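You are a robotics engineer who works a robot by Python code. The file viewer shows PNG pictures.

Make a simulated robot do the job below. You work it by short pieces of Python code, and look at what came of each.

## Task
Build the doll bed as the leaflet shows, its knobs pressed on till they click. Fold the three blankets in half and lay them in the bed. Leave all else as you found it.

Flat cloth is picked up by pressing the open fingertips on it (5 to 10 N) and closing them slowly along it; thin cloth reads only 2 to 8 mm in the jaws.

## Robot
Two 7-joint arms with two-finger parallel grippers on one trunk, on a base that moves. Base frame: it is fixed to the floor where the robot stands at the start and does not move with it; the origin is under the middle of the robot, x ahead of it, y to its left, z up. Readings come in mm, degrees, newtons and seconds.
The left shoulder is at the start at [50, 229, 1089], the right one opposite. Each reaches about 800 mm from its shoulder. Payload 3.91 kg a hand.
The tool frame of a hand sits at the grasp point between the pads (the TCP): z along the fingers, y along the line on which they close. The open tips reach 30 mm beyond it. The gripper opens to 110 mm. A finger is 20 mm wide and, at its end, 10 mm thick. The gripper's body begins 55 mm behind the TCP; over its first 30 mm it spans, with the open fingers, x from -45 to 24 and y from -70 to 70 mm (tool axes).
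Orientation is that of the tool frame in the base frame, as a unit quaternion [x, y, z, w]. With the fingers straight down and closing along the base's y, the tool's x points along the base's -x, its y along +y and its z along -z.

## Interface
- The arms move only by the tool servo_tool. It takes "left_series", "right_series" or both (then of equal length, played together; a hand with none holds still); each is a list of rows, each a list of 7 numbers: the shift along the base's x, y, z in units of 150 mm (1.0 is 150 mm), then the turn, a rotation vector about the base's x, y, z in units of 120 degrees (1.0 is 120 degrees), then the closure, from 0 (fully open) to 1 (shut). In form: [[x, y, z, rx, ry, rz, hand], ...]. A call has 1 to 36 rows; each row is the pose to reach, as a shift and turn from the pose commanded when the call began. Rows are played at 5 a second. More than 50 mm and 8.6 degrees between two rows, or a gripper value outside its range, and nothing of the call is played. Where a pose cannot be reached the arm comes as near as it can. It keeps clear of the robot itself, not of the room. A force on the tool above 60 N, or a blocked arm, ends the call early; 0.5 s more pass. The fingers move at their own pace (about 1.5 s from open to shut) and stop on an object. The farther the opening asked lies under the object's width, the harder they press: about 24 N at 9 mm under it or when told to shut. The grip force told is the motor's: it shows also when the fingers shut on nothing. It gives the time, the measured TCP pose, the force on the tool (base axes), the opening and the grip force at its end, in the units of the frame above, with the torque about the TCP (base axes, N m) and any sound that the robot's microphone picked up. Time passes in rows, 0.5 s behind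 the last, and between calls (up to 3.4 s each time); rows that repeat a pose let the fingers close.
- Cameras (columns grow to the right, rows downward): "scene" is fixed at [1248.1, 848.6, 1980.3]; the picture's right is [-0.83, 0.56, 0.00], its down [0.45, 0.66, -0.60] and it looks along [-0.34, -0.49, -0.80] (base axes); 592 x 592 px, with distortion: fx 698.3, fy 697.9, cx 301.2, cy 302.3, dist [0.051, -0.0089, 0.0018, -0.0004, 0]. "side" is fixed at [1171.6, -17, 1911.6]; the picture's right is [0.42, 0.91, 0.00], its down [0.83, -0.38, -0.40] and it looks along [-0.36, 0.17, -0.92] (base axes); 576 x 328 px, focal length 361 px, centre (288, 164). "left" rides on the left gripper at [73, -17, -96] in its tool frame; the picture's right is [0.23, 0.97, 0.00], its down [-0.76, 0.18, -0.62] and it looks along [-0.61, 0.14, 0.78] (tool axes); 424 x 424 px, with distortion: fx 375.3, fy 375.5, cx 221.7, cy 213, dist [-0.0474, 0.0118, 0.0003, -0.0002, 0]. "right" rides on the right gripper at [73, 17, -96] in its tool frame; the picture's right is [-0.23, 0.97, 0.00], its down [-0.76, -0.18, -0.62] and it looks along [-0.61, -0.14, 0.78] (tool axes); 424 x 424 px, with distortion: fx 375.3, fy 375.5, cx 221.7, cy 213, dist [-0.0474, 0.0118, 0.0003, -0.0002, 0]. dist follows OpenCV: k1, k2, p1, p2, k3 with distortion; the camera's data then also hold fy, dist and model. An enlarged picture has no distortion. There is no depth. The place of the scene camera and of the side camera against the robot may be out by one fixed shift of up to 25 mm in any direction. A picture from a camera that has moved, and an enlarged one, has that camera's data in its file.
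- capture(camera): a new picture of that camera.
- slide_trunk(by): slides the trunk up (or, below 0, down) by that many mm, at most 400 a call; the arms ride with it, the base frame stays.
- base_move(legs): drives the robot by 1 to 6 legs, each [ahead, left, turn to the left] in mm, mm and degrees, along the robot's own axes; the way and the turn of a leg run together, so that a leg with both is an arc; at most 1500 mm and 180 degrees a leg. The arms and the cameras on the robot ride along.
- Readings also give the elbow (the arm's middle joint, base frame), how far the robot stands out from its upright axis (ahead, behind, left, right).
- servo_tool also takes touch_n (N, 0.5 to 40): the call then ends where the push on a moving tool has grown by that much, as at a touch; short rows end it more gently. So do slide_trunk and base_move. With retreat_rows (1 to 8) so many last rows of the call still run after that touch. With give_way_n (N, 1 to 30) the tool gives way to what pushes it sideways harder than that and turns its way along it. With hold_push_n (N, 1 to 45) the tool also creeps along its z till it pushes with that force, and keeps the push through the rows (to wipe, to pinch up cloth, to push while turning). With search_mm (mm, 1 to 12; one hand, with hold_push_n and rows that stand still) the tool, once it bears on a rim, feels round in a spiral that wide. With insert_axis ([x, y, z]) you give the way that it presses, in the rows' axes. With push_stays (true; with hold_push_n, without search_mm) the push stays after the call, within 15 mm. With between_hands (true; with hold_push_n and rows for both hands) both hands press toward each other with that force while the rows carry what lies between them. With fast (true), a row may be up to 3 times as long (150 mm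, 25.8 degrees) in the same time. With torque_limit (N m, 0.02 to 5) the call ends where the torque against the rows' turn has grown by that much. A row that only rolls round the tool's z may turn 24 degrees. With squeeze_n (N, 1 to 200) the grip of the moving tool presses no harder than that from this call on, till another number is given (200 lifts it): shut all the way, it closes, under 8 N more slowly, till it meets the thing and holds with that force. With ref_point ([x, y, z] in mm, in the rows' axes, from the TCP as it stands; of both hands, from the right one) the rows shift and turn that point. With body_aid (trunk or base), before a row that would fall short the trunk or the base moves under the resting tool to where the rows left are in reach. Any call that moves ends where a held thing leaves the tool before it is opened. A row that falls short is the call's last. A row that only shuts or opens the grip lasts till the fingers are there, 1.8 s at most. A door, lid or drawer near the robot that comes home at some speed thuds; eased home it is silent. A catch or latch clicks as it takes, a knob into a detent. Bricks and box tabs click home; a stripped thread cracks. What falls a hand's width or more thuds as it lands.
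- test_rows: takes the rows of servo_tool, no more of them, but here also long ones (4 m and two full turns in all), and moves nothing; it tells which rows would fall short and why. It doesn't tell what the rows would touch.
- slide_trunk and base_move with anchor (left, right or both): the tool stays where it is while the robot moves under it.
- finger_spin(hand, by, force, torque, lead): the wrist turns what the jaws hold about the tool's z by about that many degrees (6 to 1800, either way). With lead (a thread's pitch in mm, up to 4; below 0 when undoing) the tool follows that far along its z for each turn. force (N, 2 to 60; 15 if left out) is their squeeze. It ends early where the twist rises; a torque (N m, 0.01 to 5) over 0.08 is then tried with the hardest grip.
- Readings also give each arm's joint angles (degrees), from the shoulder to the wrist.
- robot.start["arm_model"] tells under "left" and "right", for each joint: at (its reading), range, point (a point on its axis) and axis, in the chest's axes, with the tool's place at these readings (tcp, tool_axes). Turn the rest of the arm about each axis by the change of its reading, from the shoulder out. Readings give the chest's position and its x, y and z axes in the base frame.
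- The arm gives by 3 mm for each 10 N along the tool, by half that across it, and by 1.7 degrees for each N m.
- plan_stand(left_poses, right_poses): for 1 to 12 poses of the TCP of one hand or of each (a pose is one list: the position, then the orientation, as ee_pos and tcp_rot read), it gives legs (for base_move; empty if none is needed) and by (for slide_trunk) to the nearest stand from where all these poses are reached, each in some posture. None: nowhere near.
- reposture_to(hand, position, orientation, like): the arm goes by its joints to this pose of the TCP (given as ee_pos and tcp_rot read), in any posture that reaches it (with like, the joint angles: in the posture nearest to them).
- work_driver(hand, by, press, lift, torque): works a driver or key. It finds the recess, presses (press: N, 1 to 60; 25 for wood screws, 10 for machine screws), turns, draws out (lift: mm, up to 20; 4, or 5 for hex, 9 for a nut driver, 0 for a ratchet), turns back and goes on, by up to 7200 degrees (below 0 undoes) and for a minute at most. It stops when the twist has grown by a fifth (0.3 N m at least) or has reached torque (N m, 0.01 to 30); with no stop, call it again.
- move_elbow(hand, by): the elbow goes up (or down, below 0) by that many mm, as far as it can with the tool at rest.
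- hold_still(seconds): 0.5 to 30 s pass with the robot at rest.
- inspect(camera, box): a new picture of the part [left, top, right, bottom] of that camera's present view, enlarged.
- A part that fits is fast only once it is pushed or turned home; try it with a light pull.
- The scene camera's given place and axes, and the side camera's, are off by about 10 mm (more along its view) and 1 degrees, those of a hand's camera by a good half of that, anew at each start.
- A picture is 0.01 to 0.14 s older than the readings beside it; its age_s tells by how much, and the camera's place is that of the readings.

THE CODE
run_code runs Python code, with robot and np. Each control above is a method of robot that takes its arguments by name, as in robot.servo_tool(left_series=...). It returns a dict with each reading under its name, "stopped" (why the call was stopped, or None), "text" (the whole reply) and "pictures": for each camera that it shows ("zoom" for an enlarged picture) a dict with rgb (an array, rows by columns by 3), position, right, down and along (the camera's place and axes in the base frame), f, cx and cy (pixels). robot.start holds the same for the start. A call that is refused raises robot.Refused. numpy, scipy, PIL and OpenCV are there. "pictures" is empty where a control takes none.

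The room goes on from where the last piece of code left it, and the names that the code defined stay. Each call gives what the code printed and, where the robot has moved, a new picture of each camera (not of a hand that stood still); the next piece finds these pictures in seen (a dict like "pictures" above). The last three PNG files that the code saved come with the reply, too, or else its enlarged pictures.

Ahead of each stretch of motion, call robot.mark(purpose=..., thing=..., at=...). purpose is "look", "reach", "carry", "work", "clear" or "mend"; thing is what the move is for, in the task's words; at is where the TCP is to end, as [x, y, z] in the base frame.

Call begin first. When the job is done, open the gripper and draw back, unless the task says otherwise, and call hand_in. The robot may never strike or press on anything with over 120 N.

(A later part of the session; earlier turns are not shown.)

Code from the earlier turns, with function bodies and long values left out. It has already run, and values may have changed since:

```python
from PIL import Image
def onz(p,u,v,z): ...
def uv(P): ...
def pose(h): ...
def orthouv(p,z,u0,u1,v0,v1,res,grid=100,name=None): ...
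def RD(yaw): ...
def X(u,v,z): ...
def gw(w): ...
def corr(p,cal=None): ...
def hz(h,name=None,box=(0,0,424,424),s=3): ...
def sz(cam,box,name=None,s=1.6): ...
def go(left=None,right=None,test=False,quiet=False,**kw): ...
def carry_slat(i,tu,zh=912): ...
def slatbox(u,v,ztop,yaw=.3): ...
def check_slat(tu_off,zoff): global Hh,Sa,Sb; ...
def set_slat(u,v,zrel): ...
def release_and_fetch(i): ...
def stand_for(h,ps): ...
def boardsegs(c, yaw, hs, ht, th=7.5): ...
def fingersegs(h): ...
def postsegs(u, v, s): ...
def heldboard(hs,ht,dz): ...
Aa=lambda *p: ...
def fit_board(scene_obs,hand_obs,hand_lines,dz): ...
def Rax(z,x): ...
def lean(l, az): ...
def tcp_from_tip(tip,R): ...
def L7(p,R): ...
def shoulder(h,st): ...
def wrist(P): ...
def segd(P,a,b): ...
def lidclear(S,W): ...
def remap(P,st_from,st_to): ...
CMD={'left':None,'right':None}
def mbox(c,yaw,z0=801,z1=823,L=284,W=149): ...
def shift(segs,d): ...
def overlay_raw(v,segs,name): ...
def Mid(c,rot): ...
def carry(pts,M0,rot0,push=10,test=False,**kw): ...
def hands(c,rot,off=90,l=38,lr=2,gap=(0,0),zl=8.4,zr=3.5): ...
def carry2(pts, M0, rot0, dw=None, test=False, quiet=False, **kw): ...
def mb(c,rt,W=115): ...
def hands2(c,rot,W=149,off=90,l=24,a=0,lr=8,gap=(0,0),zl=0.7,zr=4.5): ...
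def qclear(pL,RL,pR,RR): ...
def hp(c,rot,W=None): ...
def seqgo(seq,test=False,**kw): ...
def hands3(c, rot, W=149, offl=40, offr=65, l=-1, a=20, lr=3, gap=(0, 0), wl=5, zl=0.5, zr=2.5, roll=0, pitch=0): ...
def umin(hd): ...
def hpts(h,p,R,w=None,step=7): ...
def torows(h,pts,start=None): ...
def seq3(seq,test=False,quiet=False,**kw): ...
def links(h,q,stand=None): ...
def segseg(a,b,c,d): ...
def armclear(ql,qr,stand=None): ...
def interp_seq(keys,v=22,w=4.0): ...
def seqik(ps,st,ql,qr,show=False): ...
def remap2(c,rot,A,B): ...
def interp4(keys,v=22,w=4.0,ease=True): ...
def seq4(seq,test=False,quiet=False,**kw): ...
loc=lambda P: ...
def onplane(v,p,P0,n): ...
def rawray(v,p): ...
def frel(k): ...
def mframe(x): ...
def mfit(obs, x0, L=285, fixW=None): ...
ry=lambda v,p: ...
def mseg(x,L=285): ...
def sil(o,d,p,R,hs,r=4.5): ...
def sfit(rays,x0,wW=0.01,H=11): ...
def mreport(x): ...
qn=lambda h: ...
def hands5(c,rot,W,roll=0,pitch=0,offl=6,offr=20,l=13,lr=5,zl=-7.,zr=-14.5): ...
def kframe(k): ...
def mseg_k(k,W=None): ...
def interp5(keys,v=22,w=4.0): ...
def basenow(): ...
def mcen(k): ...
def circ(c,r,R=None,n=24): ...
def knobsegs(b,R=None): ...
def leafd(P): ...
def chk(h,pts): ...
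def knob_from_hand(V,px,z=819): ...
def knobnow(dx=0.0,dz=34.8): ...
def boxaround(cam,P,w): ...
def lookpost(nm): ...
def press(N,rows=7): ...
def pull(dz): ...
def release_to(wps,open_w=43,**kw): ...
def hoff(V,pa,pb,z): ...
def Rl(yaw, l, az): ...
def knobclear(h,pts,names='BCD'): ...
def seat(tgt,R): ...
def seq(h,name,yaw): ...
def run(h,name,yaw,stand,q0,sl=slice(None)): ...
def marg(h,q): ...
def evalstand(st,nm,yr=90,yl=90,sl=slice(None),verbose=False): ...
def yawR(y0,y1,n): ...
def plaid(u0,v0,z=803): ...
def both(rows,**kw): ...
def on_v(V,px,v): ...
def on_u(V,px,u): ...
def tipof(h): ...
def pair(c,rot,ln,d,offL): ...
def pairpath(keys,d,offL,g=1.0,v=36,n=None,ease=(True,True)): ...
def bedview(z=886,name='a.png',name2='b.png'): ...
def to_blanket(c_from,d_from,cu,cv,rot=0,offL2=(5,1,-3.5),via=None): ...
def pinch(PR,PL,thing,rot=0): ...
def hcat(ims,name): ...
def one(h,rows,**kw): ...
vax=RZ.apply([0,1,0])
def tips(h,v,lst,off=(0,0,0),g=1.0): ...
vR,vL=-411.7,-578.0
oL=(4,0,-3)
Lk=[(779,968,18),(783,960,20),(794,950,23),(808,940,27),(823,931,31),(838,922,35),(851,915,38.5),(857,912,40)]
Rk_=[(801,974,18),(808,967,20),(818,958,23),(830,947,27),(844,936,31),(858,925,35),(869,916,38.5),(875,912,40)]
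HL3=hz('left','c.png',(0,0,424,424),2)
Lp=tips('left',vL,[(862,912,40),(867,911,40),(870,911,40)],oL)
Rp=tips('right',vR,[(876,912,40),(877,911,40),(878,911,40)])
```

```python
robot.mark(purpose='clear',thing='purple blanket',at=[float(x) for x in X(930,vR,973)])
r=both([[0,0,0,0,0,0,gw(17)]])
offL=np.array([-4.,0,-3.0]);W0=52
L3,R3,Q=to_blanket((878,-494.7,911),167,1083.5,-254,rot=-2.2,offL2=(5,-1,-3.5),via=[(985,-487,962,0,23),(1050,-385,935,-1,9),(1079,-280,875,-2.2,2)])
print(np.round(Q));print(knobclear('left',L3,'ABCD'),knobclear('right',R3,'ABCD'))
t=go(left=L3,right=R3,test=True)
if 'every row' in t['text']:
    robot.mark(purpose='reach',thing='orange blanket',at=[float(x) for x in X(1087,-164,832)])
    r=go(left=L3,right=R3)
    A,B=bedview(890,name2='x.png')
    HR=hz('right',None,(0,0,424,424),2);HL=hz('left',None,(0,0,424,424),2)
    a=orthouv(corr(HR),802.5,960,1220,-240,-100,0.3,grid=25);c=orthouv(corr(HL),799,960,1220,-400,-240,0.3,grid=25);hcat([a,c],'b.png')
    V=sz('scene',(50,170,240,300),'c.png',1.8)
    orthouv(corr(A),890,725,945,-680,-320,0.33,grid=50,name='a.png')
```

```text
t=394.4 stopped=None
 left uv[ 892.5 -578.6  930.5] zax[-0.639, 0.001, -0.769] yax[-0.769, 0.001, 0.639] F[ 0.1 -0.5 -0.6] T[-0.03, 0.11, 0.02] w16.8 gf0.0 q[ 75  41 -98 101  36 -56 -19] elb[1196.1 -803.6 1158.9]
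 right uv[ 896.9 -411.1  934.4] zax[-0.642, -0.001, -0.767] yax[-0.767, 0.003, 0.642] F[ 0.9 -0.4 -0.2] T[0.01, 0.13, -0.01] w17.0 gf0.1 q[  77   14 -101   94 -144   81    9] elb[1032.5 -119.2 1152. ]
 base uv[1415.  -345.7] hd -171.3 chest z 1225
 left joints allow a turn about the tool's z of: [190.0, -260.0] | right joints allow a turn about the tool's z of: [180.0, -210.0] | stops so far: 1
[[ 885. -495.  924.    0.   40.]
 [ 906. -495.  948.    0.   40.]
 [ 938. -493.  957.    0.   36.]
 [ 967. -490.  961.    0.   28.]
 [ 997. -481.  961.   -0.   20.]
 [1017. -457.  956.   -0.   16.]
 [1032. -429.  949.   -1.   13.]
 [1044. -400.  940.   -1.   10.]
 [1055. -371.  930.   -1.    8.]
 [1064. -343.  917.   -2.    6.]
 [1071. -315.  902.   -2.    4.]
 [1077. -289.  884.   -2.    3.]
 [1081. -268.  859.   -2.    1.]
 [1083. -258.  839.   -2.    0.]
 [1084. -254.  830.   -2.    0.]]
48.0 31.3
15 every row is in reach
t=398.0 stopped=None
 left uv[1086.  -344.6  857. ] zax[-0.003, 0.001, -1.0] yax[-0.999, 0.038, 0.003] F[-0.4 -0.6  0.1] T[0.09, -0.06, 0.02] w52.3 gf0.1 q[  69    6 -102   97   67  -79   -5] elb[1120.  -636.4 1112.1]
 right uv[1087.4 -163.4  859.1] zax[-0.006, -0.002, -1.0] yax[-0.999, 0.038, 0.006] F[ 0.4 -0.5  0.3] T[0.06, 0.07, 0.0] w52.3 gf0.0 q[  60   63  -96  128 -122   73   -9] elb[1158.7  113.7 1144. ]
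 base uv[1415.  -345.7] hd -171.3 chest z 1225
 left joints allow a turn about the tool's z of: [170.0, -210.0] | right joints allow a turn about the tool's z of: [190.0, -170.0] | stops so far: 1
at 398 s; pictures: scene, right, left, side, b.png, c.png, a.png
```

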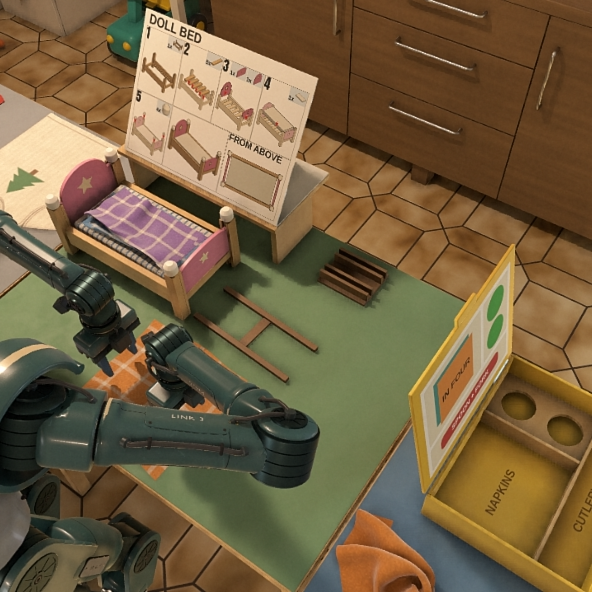

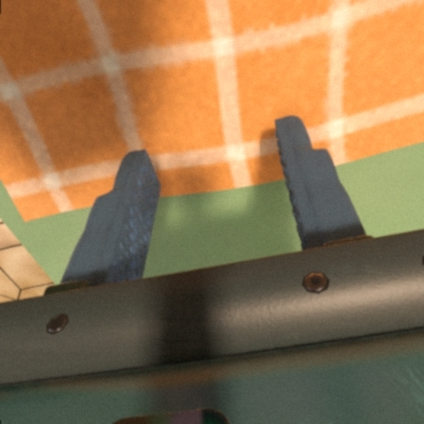

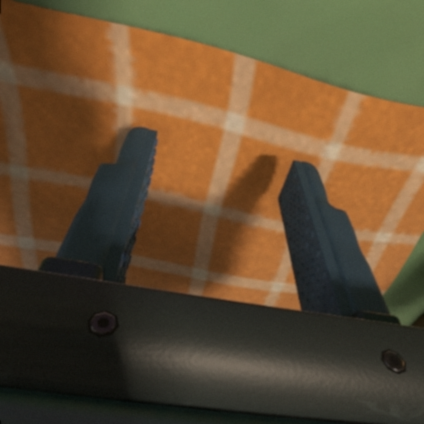

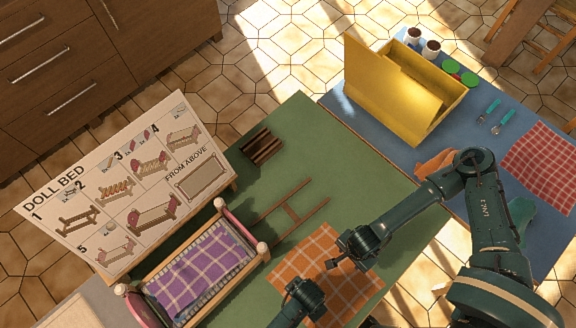

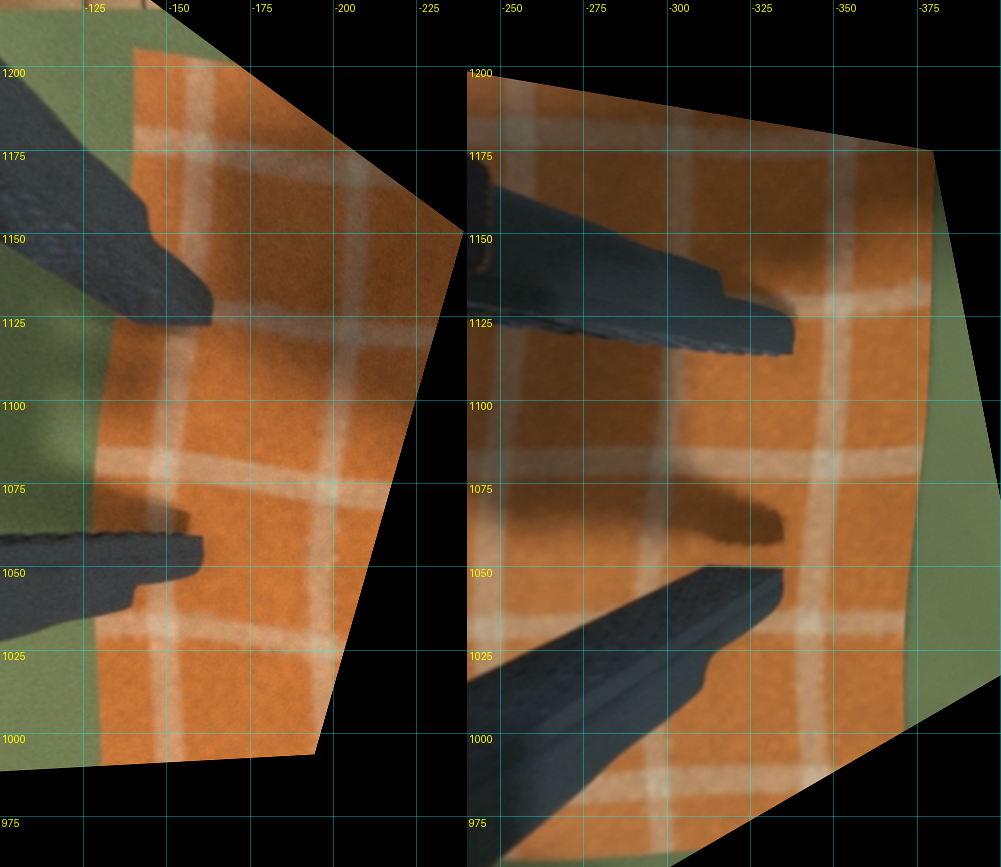

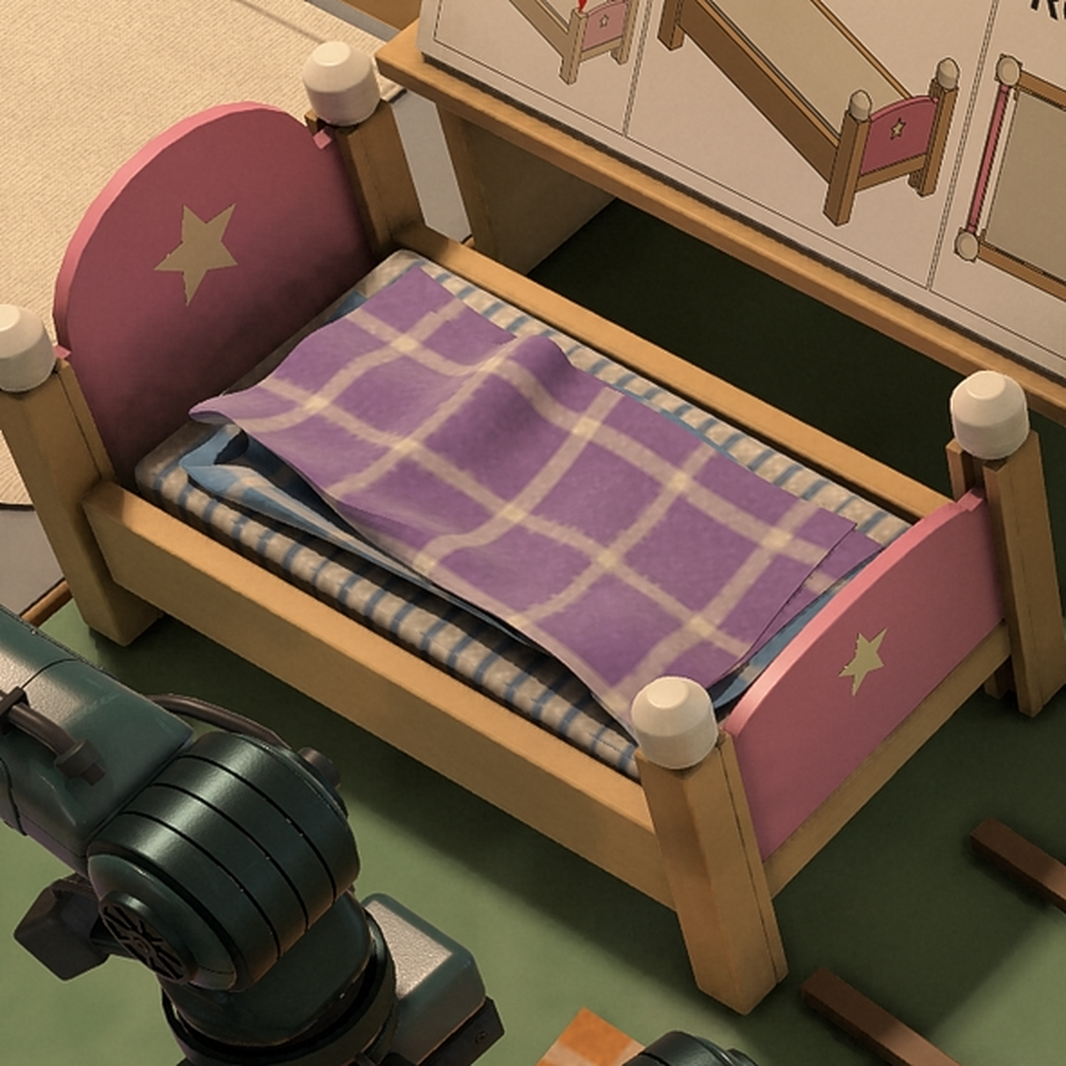

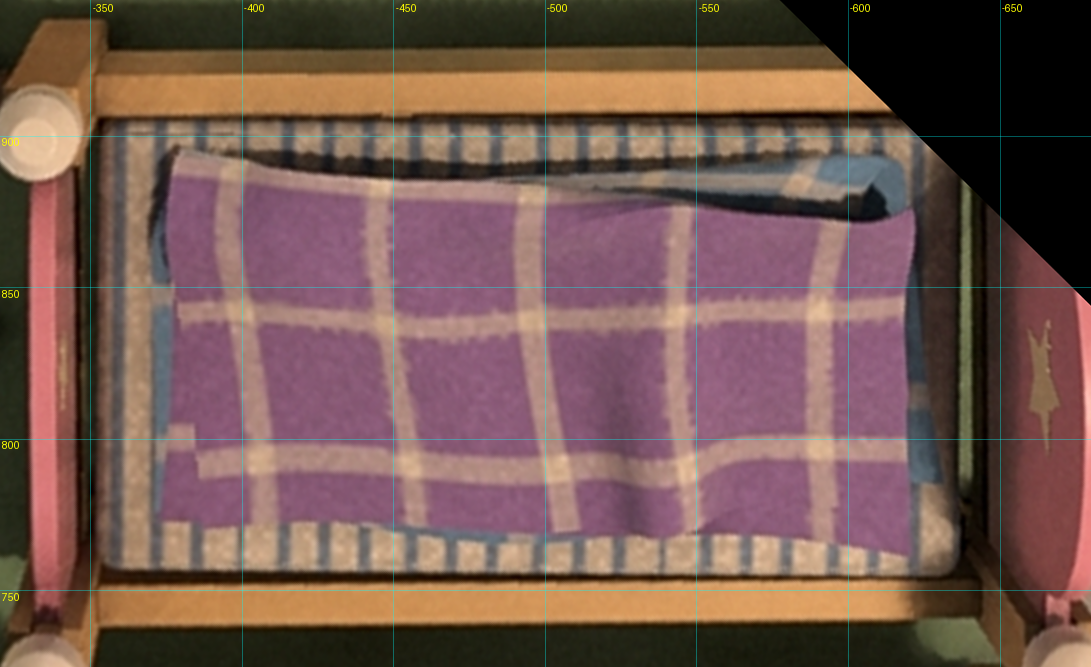

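```python
acc=[]
for i in range(3):
    Z=sz('scene',(72,195,142,255),None,2.0);acc.append(Z['rgb'].astype(float))
Image.fromarray(np.clip(np.mean(acc,0)*1.5,0,255).astype(np.uint8)).save('a.png')
for px in[(472,304),(446,92),(483,375)]: print('R',px,uv(onz(corr(HR),*px,802.5)))
for px in[(468,248),(422,421),(490,113)]: print('L',px,uv(onz(corr(HL),*px,799)))
```

```text
R (472, 304) [1080.1 -150.2  802.5]
R (446, 92) [1072.9 -199.4  802.5]
R (483, 375) [1082.6 -128.8  802.5]
L (468, 248) [1080.8 -348.4  799. ]
L (422, 421) [1082.4 -297.9  799. ]
L (490, 113) [1082.6 -377.4  799. ]
at 398 s; pictures: a.png
```

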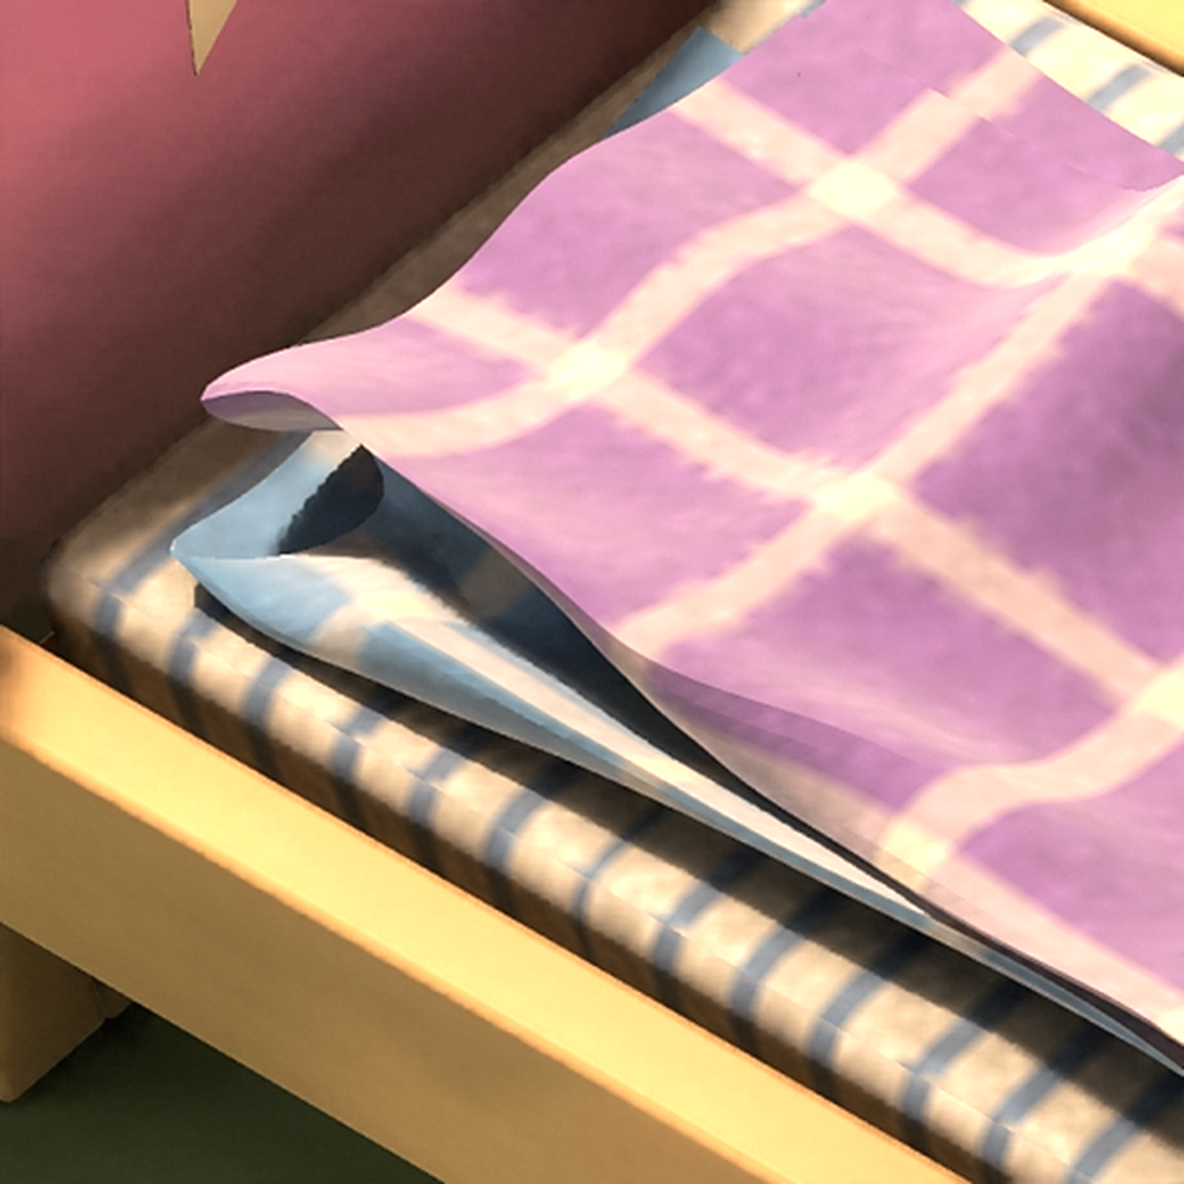

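```python
PR=np.array([1083,-163.5]);PL=np.array([1085,-342.5]);g=gw(W0)
RR_=RD(90-3);RLv=Rl(90-1,0.4,180)
robot.mark(purpose='reach',thing='orange blanket',at=[float(x) for x in X(*PR,832)])
r=go(left=[(X(*PL,z),RLv,g) for z in(846,839,836)],right=[(X(*PR,z),RR_,g) for z in(847.5,839,836)],quiet=True)
robot.mark(purpose='work',thing='orange blanket',at=[float(x) for x in X(*PR,832)])
r=one('right',[[0,0,0,0,0,0,g]]*4,hold_push_n=7.5)
tv=uv(np.array(r['right_wrist_torque'])*100)[1];print(tv)
if 4.5<r['right_ft_force'][2]<12:
    rv=vax*np.clip((tv-5)/100*2.5,-.7,.7)/120*(abs(tv-5)>12)
    r=one('right',[[0,0,0,*rv,gw(w)] for w in(45,38,31,24,17,0,0)],hold_push_n=7.5,squeeze_n=22)
    HR=hz('right','a.png',(0,0,424,424),2);HL=hz('left','b.png',(0,0,424,424),2)
    orthouv(corr(HL),799,960,1220,-400,-240,0.3,grid=25,name='c.png')
```

```text
t=399.9 stopped=None
 left uv[1085.2 -343.   836.2] zax[0.007, -0.003, -1.0] yax[-1.0, 0.018, -0.007] F[ 0.  -0.5  0. ] T[0.07, 0.0, 0.01] w52.3 gf0.1 q[  67    5 -104   93   66  -77   -6] elb[1123.9 -631.4 1101. ]
 right uv[1083.3 -164.1  831.2] zax[-0.005, 0.004, -1.0] yax[-0.999, 0.045, 0.005] F[ 2.   1.8 11.1] T[0.09, 0.36, -0.08] w51.8 gf0.0 q[  57   60  -97  123 -125   71   -9] elb[1154.6  105.5 1130.9]
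 base uv[1415.  -345.7] hd -171.3 chest z 1226
 right joints allow a turn about the tool's z of: [190.0, -170.0] | stops so far: 1
30.75075305836169
t=407.3 stopped=None
 left uv[1085.1 -343.1  836. ] zax[0.007, -0.003, -1.0] yax[-1.0, 0.018, -0.007] F[-0.1 -0.9 -0.2] T[0.12, 0.0, 0.01] w52.3 gf0.0 q[  67    5 -104   93   66  -77   -6] elb[1123.9 -631.4 1101. ]
 right uv[1083.3 -164.5  831.1] zax[-0.011, 0.002, -1.0] yax[-0.999, 0.045, 0.011] F[ 1.4 -0.4  7.9] T[0.12, 0.03, -0.02] w2.2 gf9.5 q[  57   60  -97  123 -125   71   -8] elb[1155.8  106.  1131.1]
 base uv[1415.  -345.7] hd -171.3 chest z 1225
 right joints allow a turn about the tool's z of: [190.0, -180.0] | stops so far: 1
at 407 s; pictures: scene, right, left, side, a.png, b.png, c.png
```

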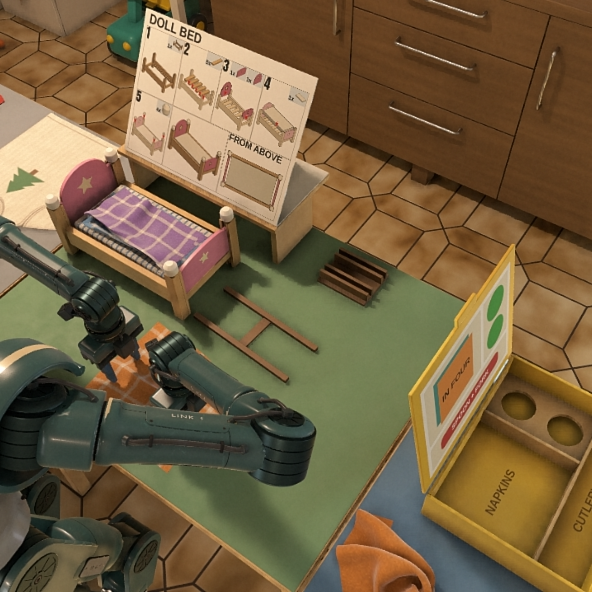

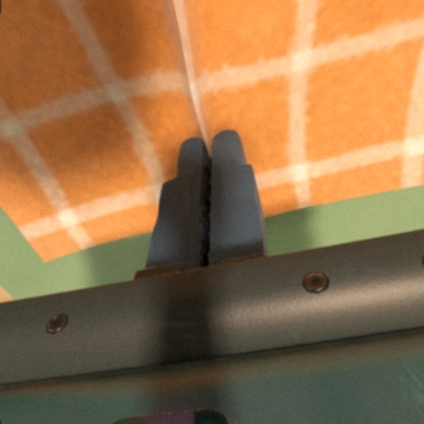

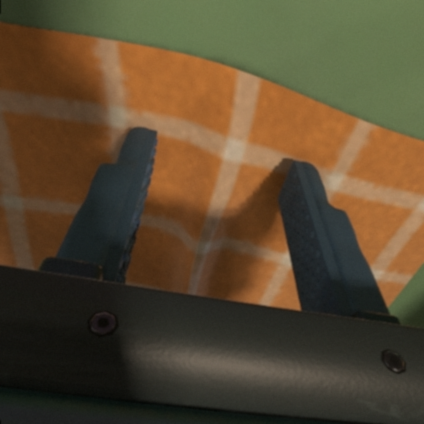

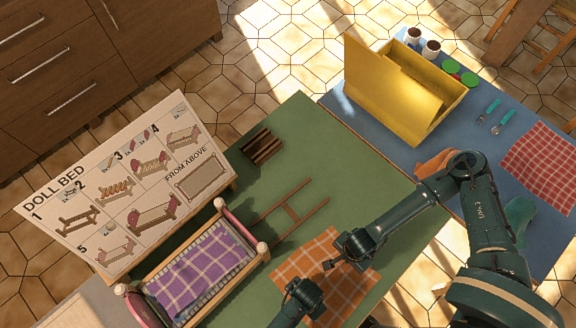

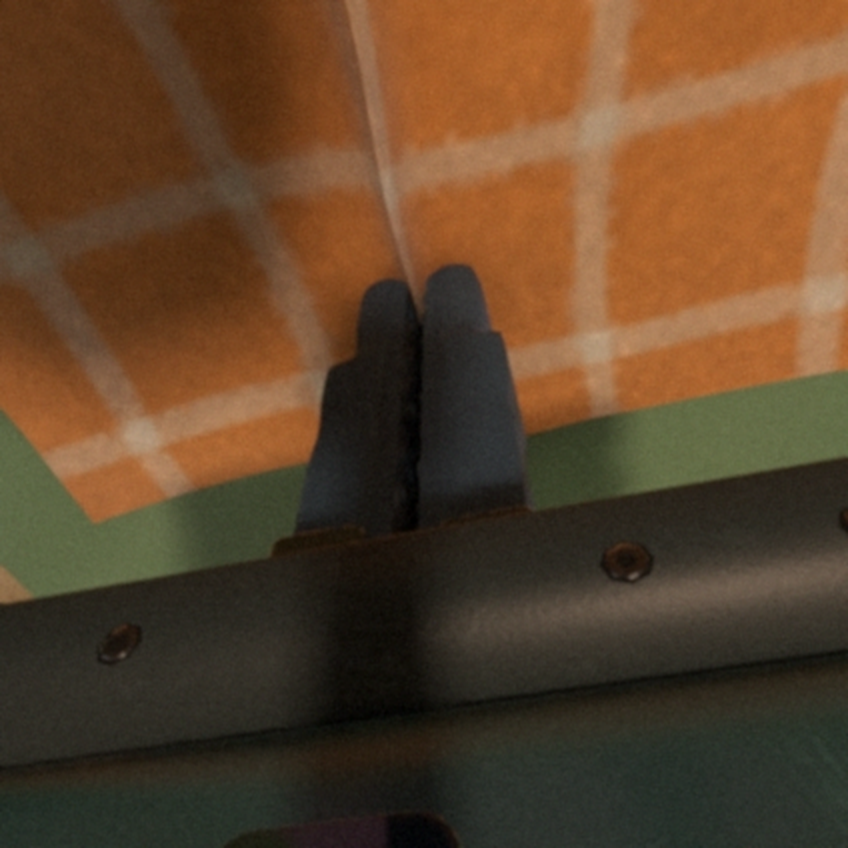

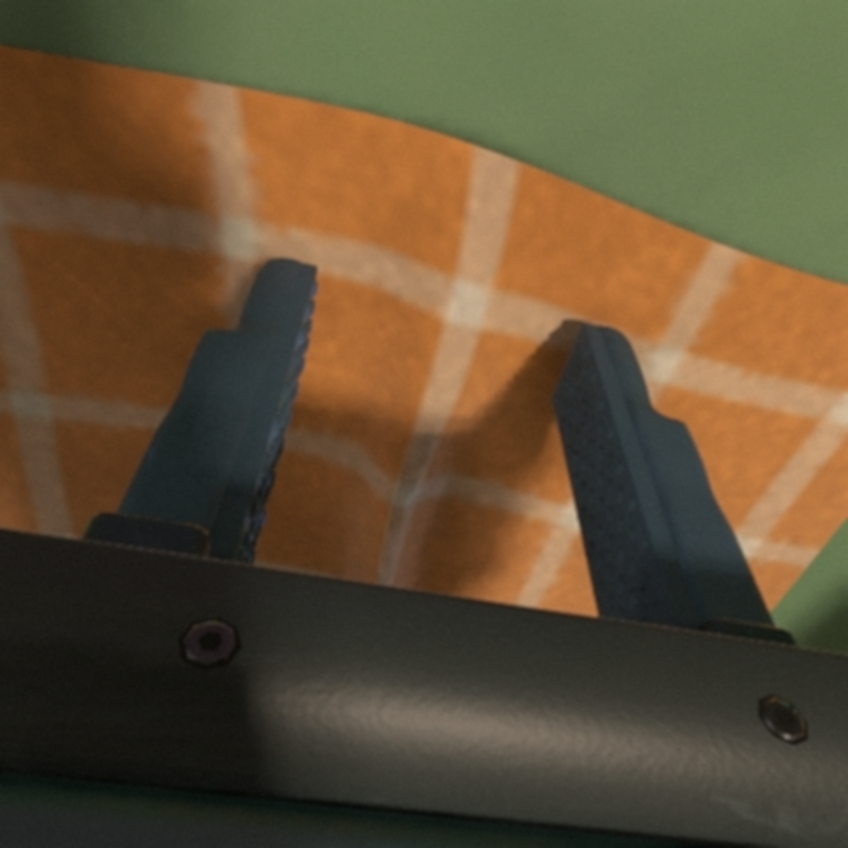

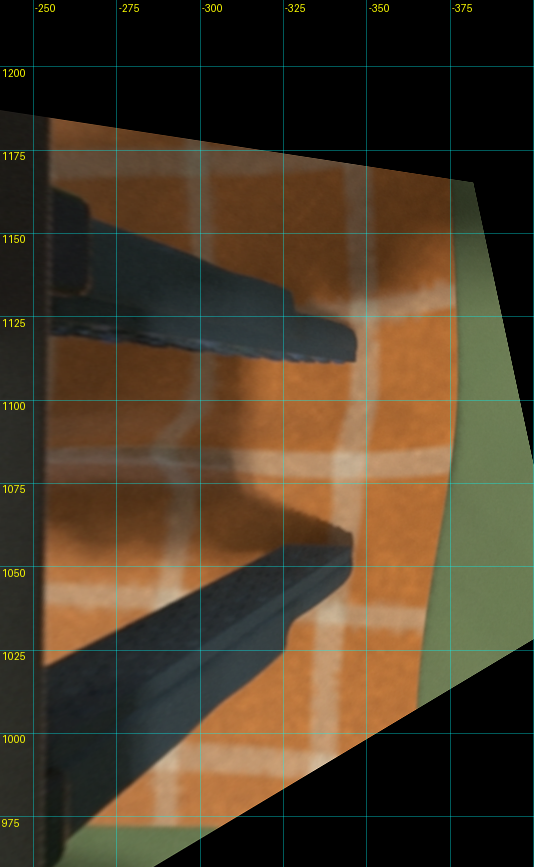

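```python
r=one('right',[[0,0,0,0,0,0,1.0]]*2,squeeze_n=20)
if r['right_grasp_force']>15:
    r=one('right',[[0,0,z/150,0,0,0,1.0] for z in(6,15,20)])
HL=hz('left','b.png',(0,0,424,424),2)
orthouv(corr(HL),799,960,1220,-400,-240,0.3,grid=25,name='c.png')
```

```text
t=407.8 stopped=None
 left uv[1085.  -343.1  835.9] zax[0.007, -0.003, -1.0] yax[-1.0, 0.018, -0.007] F[ 0.  -0.5 -0.2] T[0.07, -0.01, 0.01] w52.3 gf0.1 q[  67    5 -104   93   66  -77   -6] elb[1123.9 -631.4 1101. ]
 right uv[1083.2 -164.5  831.1] zax[-0.008, 0.002, -1.0] yax[-0.999, 0.052, 0.008] F[ 1.1 -0.5  5.1] T[0.09, 0.03, -0.01] w1.9 gf24.2 q[  57   60  -97  123 -125   71   -8] elb[1155.8  106.  1131.1]
 base uv[1415.  -345.7] hd -171.3 chest z 1225
 right joints allow a turn about the tool's z of: [190.0, -180.0] | stops so far: 1
t=408.8 stopped=None
 left uv[1084.8 -343.   836. ] zax[0.008, -0.002, -1.0] yax[-1.0, 0.018, -0.008] F[-0.1 -0.7 -0.3] T[0.09, 0.0, 0.01] w52.3 gf0.0 q[  67    5 -104   93   66  -77   -6] elb[1123.9 -631.4 1101. ]
 right uv[1083.  -164.   848.1] zax[-0.011, 0.002, -1.0] yax[-0.998, 0.055, 0.011] F[ 0.1 -0.3 -0.2] T[0.02, 0.03, 0.0] w1.9 gf24.2 q[  58   62  -96  126 -124   73   -8] elb[1157.4  109.8 1138. ]
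 base uv[1415.  -345.7] hd -171.3 chest z 1226
 right joints allow a turn about the tool's z of: [190.0, -170.0] | stops so far: 1
at 409 s; pictures: scene, right, side, b.png, c.png
```

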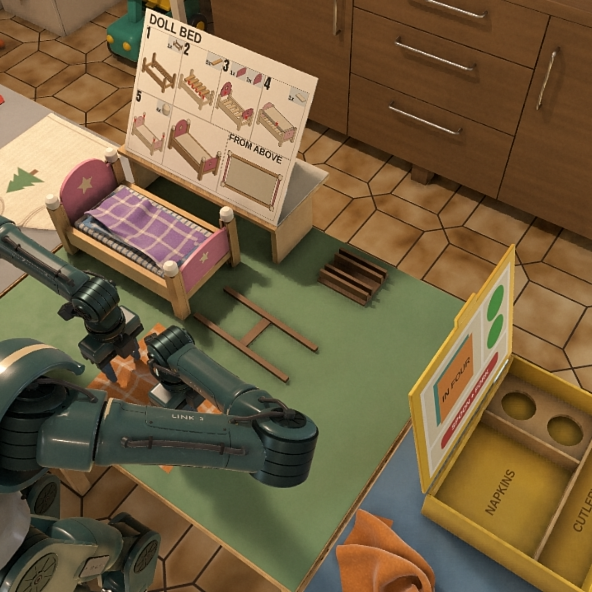

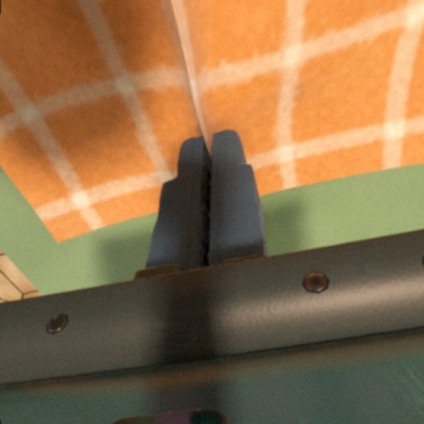

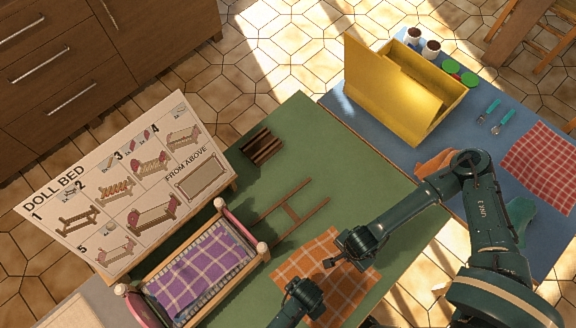

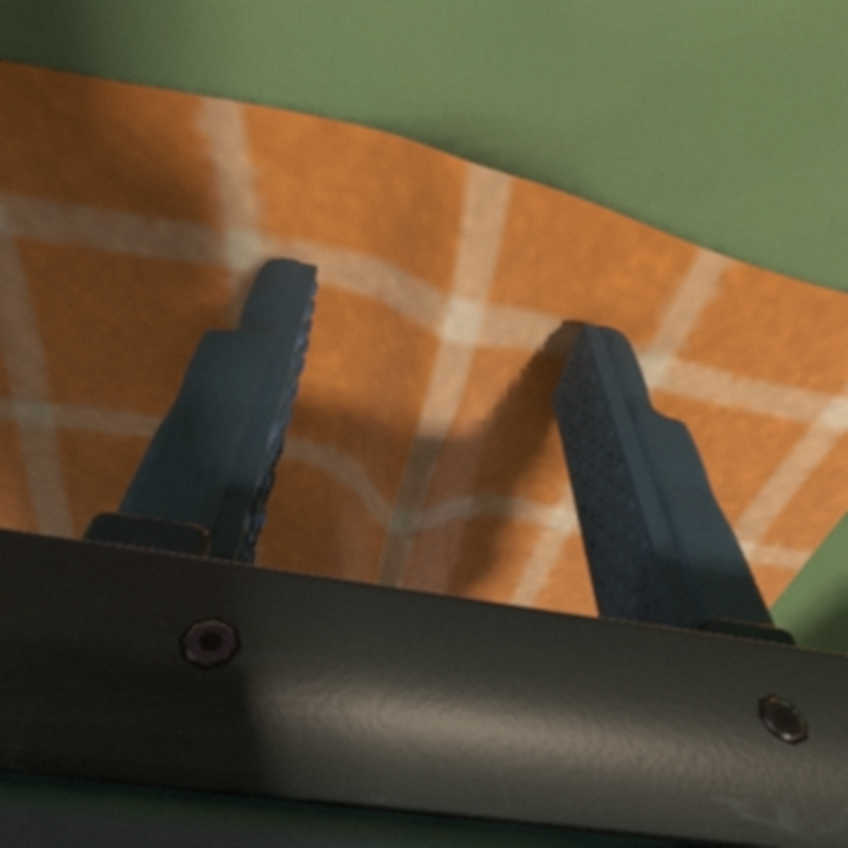

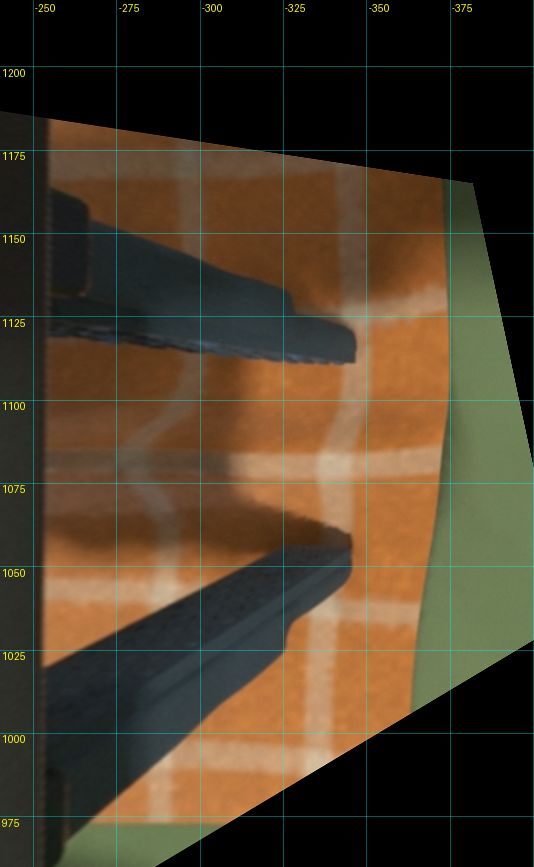

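```python
CMD['left']=None
r=go(left=[(X(1084.5,-339,832),RLv,g)],quiet=True)
r=one('left',[[0,0,0,0,0,0,g]]*3,hold_push_n=6.5)
tv=uv(np.array(r['left_wrist_torque'])*100)[1];print(tv)
rv=vax*np.clip(tv/100*2.5,-.7,.7)/120*(abs(tv)>12)
r=one('left',[[0,0,0,*rv,gw(w)] for w in(46,39,32,25,18)],hold_push_n=6.5)
HL=hz('left','b.png',(0,0,424,424),2)
```

```text
t=410.2 stopped=None
 left uv[1084.5 -338.5  828.7] zax[0.007, -0.003, -1.0] yax[-1.0, 0.018, -0.007] F[ 1.6 -2.8  9.9] T[-0.04, -0.07, 0.02] w52.1 gf0.0 q[  66    4 -104   92   66  -77   -6] elb[1124.8 -625.4 1095.9]
 right uv[1083.2 -164.2  848.6] zax[-0.011, 0.002, -1.0] yax[-0.998, 0.055, 0.011] F[-0.1 -0.2 -0.3] T[0.01, 0.01, -0.01] w1.9 gf23.6 q[  58   62  -96  126 -124   73   -8] elb[1157.4  109.8 1138. ]
 base uv[1415.  -345.7] hd -171.3 chest z 1226
 left joints allow a turn about the tool's z of: [170.0, -210.0] | stops so far: 1
-5.209767772198685
t=412.4 stopped=None
 left uv[1084.3 -337.9  828.7] zax[0.006, -0.001, -1.0] yax[-1.0, 0.022, -0.006] F[ 0.1 -0.4  6.4] T[0.02, -0.03, 0.01] w18.7 gf1.8 q[  66    4 -104   92   66  -77   -6] elb[1124.8 -625.4 1095.9]
 right uv[1083.1 -163.9  848.3] zax[-0.011, 0.002, -1.0] yax[-0.998, 0.055, 0.011] F[ 0.1 -0.  -0.2] T[0.01, 0.01, -0.01] w1.9 gf24.0 q[  58   62  -96  126 -124   73   -8] elb[1157.4  109.8 1138. ]
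 base uv[1415.  -345.7] hd -171.3 chest z 1226
 left joints allow a turn about the tool's z of: [170.0, -210.0] | stops so far: 1
at 412 s; pictures: scene, left, side, b.png
```

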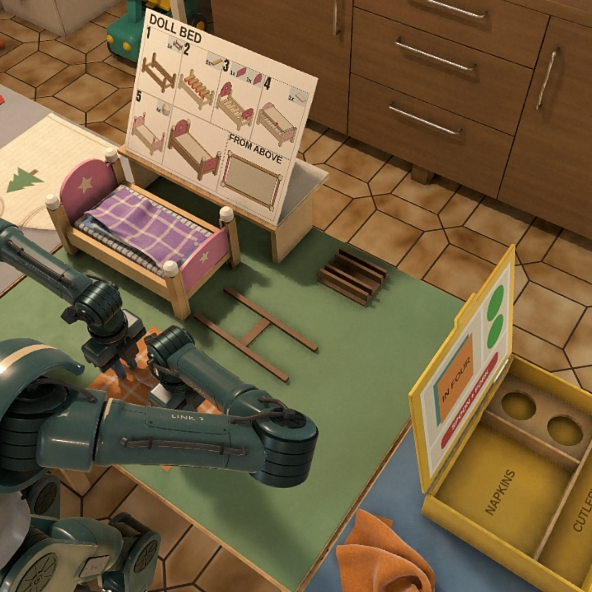

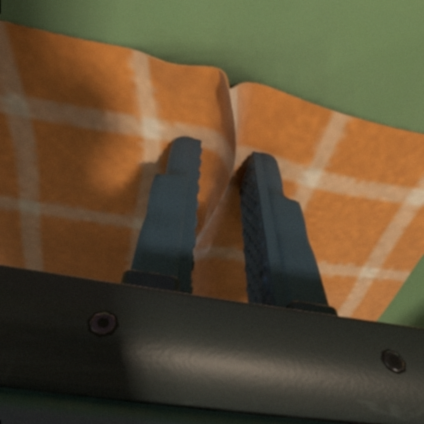

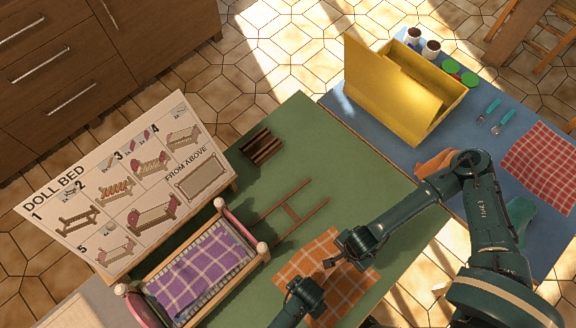

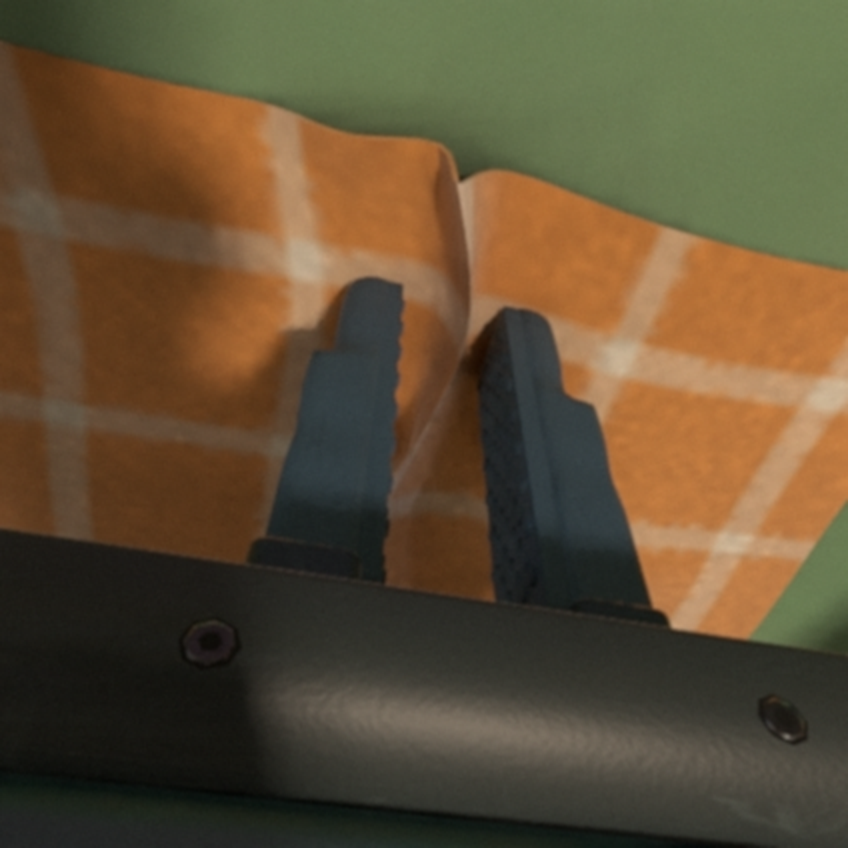

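```python
r=one('left',[[0,0,0,0,0,0,gw(w)] for w in(0,0)],hold_push_n=5.5,squeeze_n=22)
if r['left_grasp_force']<15: r=one('left',[[0,0,0,0,0,0,1.0]]*2,squeeze_n=20)
HL=hz('left','b.png',(0,0,424,424),2)
```

```text
t=417.8 stopped=None
 left uv[1083.6 -338.3  829. ] zax[0.002, 0.001, -1.0] yax[-1.0, 0.018, -0.002] F[-0.5 -0.1  6.1] T[0.01, -0.05, 0.0] w2.2 gf4.5 q[  66    4 -104   92   65  -77   -6] elb[1124.4 -626.5 1096.1]
 right uv[1083.1 -163.9  848.4] zax[-0.011, 0.002, -1.0] yax[-0.998, 0.055, 0.011] F[-0.  -0.1 -0.2] T[0.02, 0.01, 0.0] w1.9 gf23.7 q[  58   62  -96  126 -124   73   -8] elb[1157.4  109.8 1138. ]
 base uv[1415.  -345.7] hd -171.3 chest z 1226
 left joints allow a turn about the tool's z of: [170.0, -210.0] | stops so far: 1
t=418.3 stopped=None
 left uv[1083.7 -338.4  829. ] zax[-0.001, 0.002, -1.0] yax[-1.0, 0.018, 0.001] F[-0.3 -0.2  6.2] T[-0.02, -0.05, 0.01] w1.9 gf24.0 q[  66    4 -104   92   65  -77   -6] elb[1124.4 -626.5 1096.1]
 right uv[1083.1 -164.   848.3] zax[-0.011, 0.002, -1.0] yax[-0.998, 0.055, 0.011] F[ 0.1 -0.1 -0.2] T[0.01, 0.01, -0.01] w1.9 gf24.3 q[  58   62  -96  126 -124   73   -8] elb[1157.4  109.8 1138. ]
 base uv[1415.  -345.7] hd -171.3 chest z 1226
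 left joints allow a turn about the tool's z of: [170.0, -210.0] | stops so far: 1
at 418 s; pictures: scene, left, side, b.png
```

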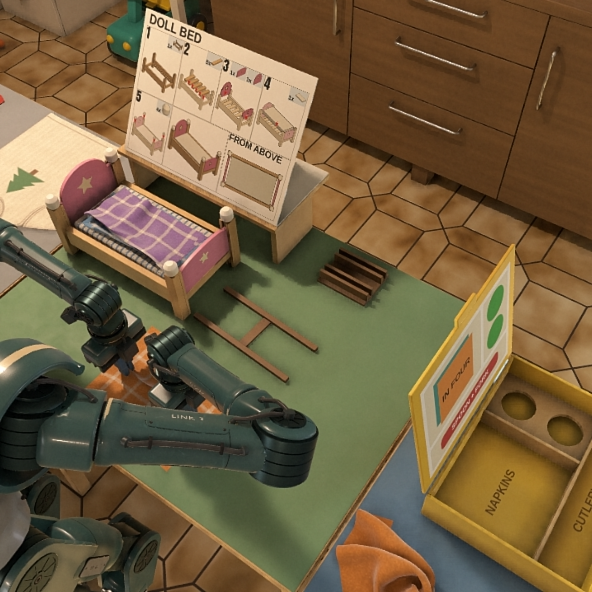

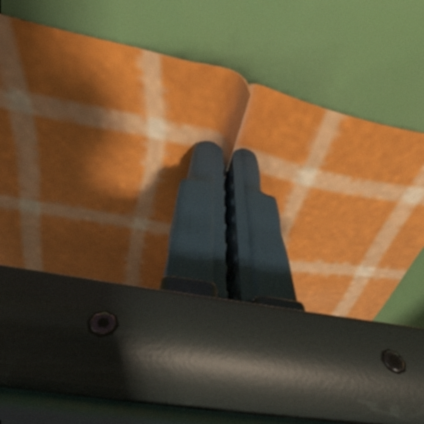

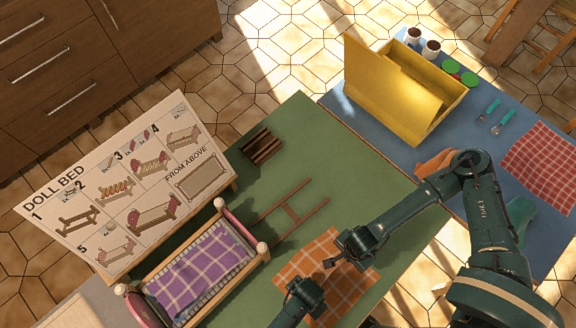

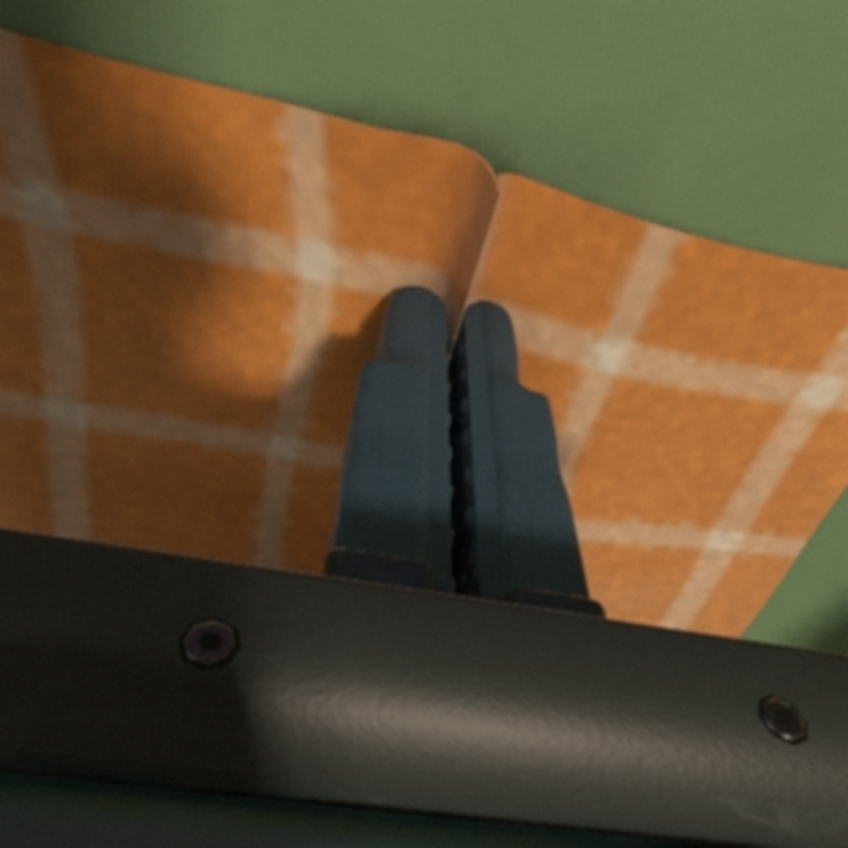

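```python
pl,Rl_=pose('left');CMD['left']=(pl-np.array([0,0,3.0]),Rl_);CMD['right']=None
tr_,tl_=tipof('right'),tipof('left');print(tr_,tl_)
offL=np.array([3.,0,-3.0]);dP=174.0;VH=-498
c0=np.array([1082,-251.2,819])
keys=[(*c0,-.7,0),(1081,-255,900,-.7,0),(1068,-300,1000,0,3),(1012,-420,1055,0,8),(935,-487,1062,0,11),(835,VH,1058,0,14),(772,VH,1040,0,15),(754,VH,1013,0,15)]
L1,R1,Q=pairpath(keys,(dP,dP),offL,v=36)
L1=[(pl+[0,0,10],RLv,1.0)]+L1;R1=[(*pose('right'),1.0)]+R1
print(np.round(Q),knobclear('left',L1,'ABCD'),knobclear('right',R1,'ABCD'))
t=go(left=L1,right=R1,test=True)
if 'every row' in t['text']:
    robot.mark(purpose='carry',thing='orange blanket',at=[float(x) for x in R1[-1][0]])
    r=go(left=L1,right=R1)
    V=sz('scene',(30,90,270,330),'a.png',1.8)
    HL3=hz('left','b.png',(0,0,424,424),2)
```

```text
[1082.8 -164.   818.3] [1083.7 -338.3  799. ]
[[1082. -251.  835.   -1.    0.]
 [1082. -253.  870.   -1.    0.]
 [1081. -255.  904.   -1.    0.]
 [1079. -264.  938.   -1.    1.]
 [1075. -278.  969.   -0.    2.]
 [1069. -298.  998.   -0.    3.]
 [1060. -324. 1018.    0.    4.]
 [1048. -353. 1034.    0.    5.]
 [1034. -383. 1045.    0.    6.]
 [1017. -412. 1054.    0.    8.]
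 [ 997. -440. 1058.    0.    9.]
 [ 973. -465. 1060.    0.   10.]
 [ 944. -484. 1062.    0.   11.]
 [ 910. -492. 1062.    0.   12.]
 [ 875. -496. 1060.    0.   13.]
 [ 841. -498. 1058.    0.   14.]
 [ 806. -498. 1053.    0.   15.]
 [ 774. -498. 1041.    0.   15.]
 [ 758. -498. 1023.    0.   15.]
 [ 754. -498. 1013.    0.   15.]] 66.3 67.6
21 every row is in reach
t=423.1 stopped=None
 left uv[ 765.2 -585.1 1039.4] zax[-0.247, -0.001, -0.969] yax[-0.969, -0.0, 0.247] F[-0.1 -0.3 -0.3] T[0.03, -0.01, 0.02] w1.9 gf23.6 q[ 87   9 -80  36  76 -79 -72] elb[1103. -659. 1212.]
 right uv[ 761.4 -410.6 1042.1] zax[-0.253, 0.001, -0.967] yax[-0.967, -0.004, 0.253] F[ 0.3 -0.6 -0.2] T[0.07, 0.06, -0.01] w1.9 gf24.2 q[  89   -3  -85   34 -105   81  -44] elb[1034.9 -211.7 1220.1]
 base uv[1415.  -345.7] hd -171.3 chest z 1226
 left joints allow a turn about the tool's z of: [100.0, -240.0] | right joints allow a turn about the tool's z of: [220.0, -120.0] | stops so far: 1
at 424 s; pictures: scene, right, left, side, a.png, b.png
```

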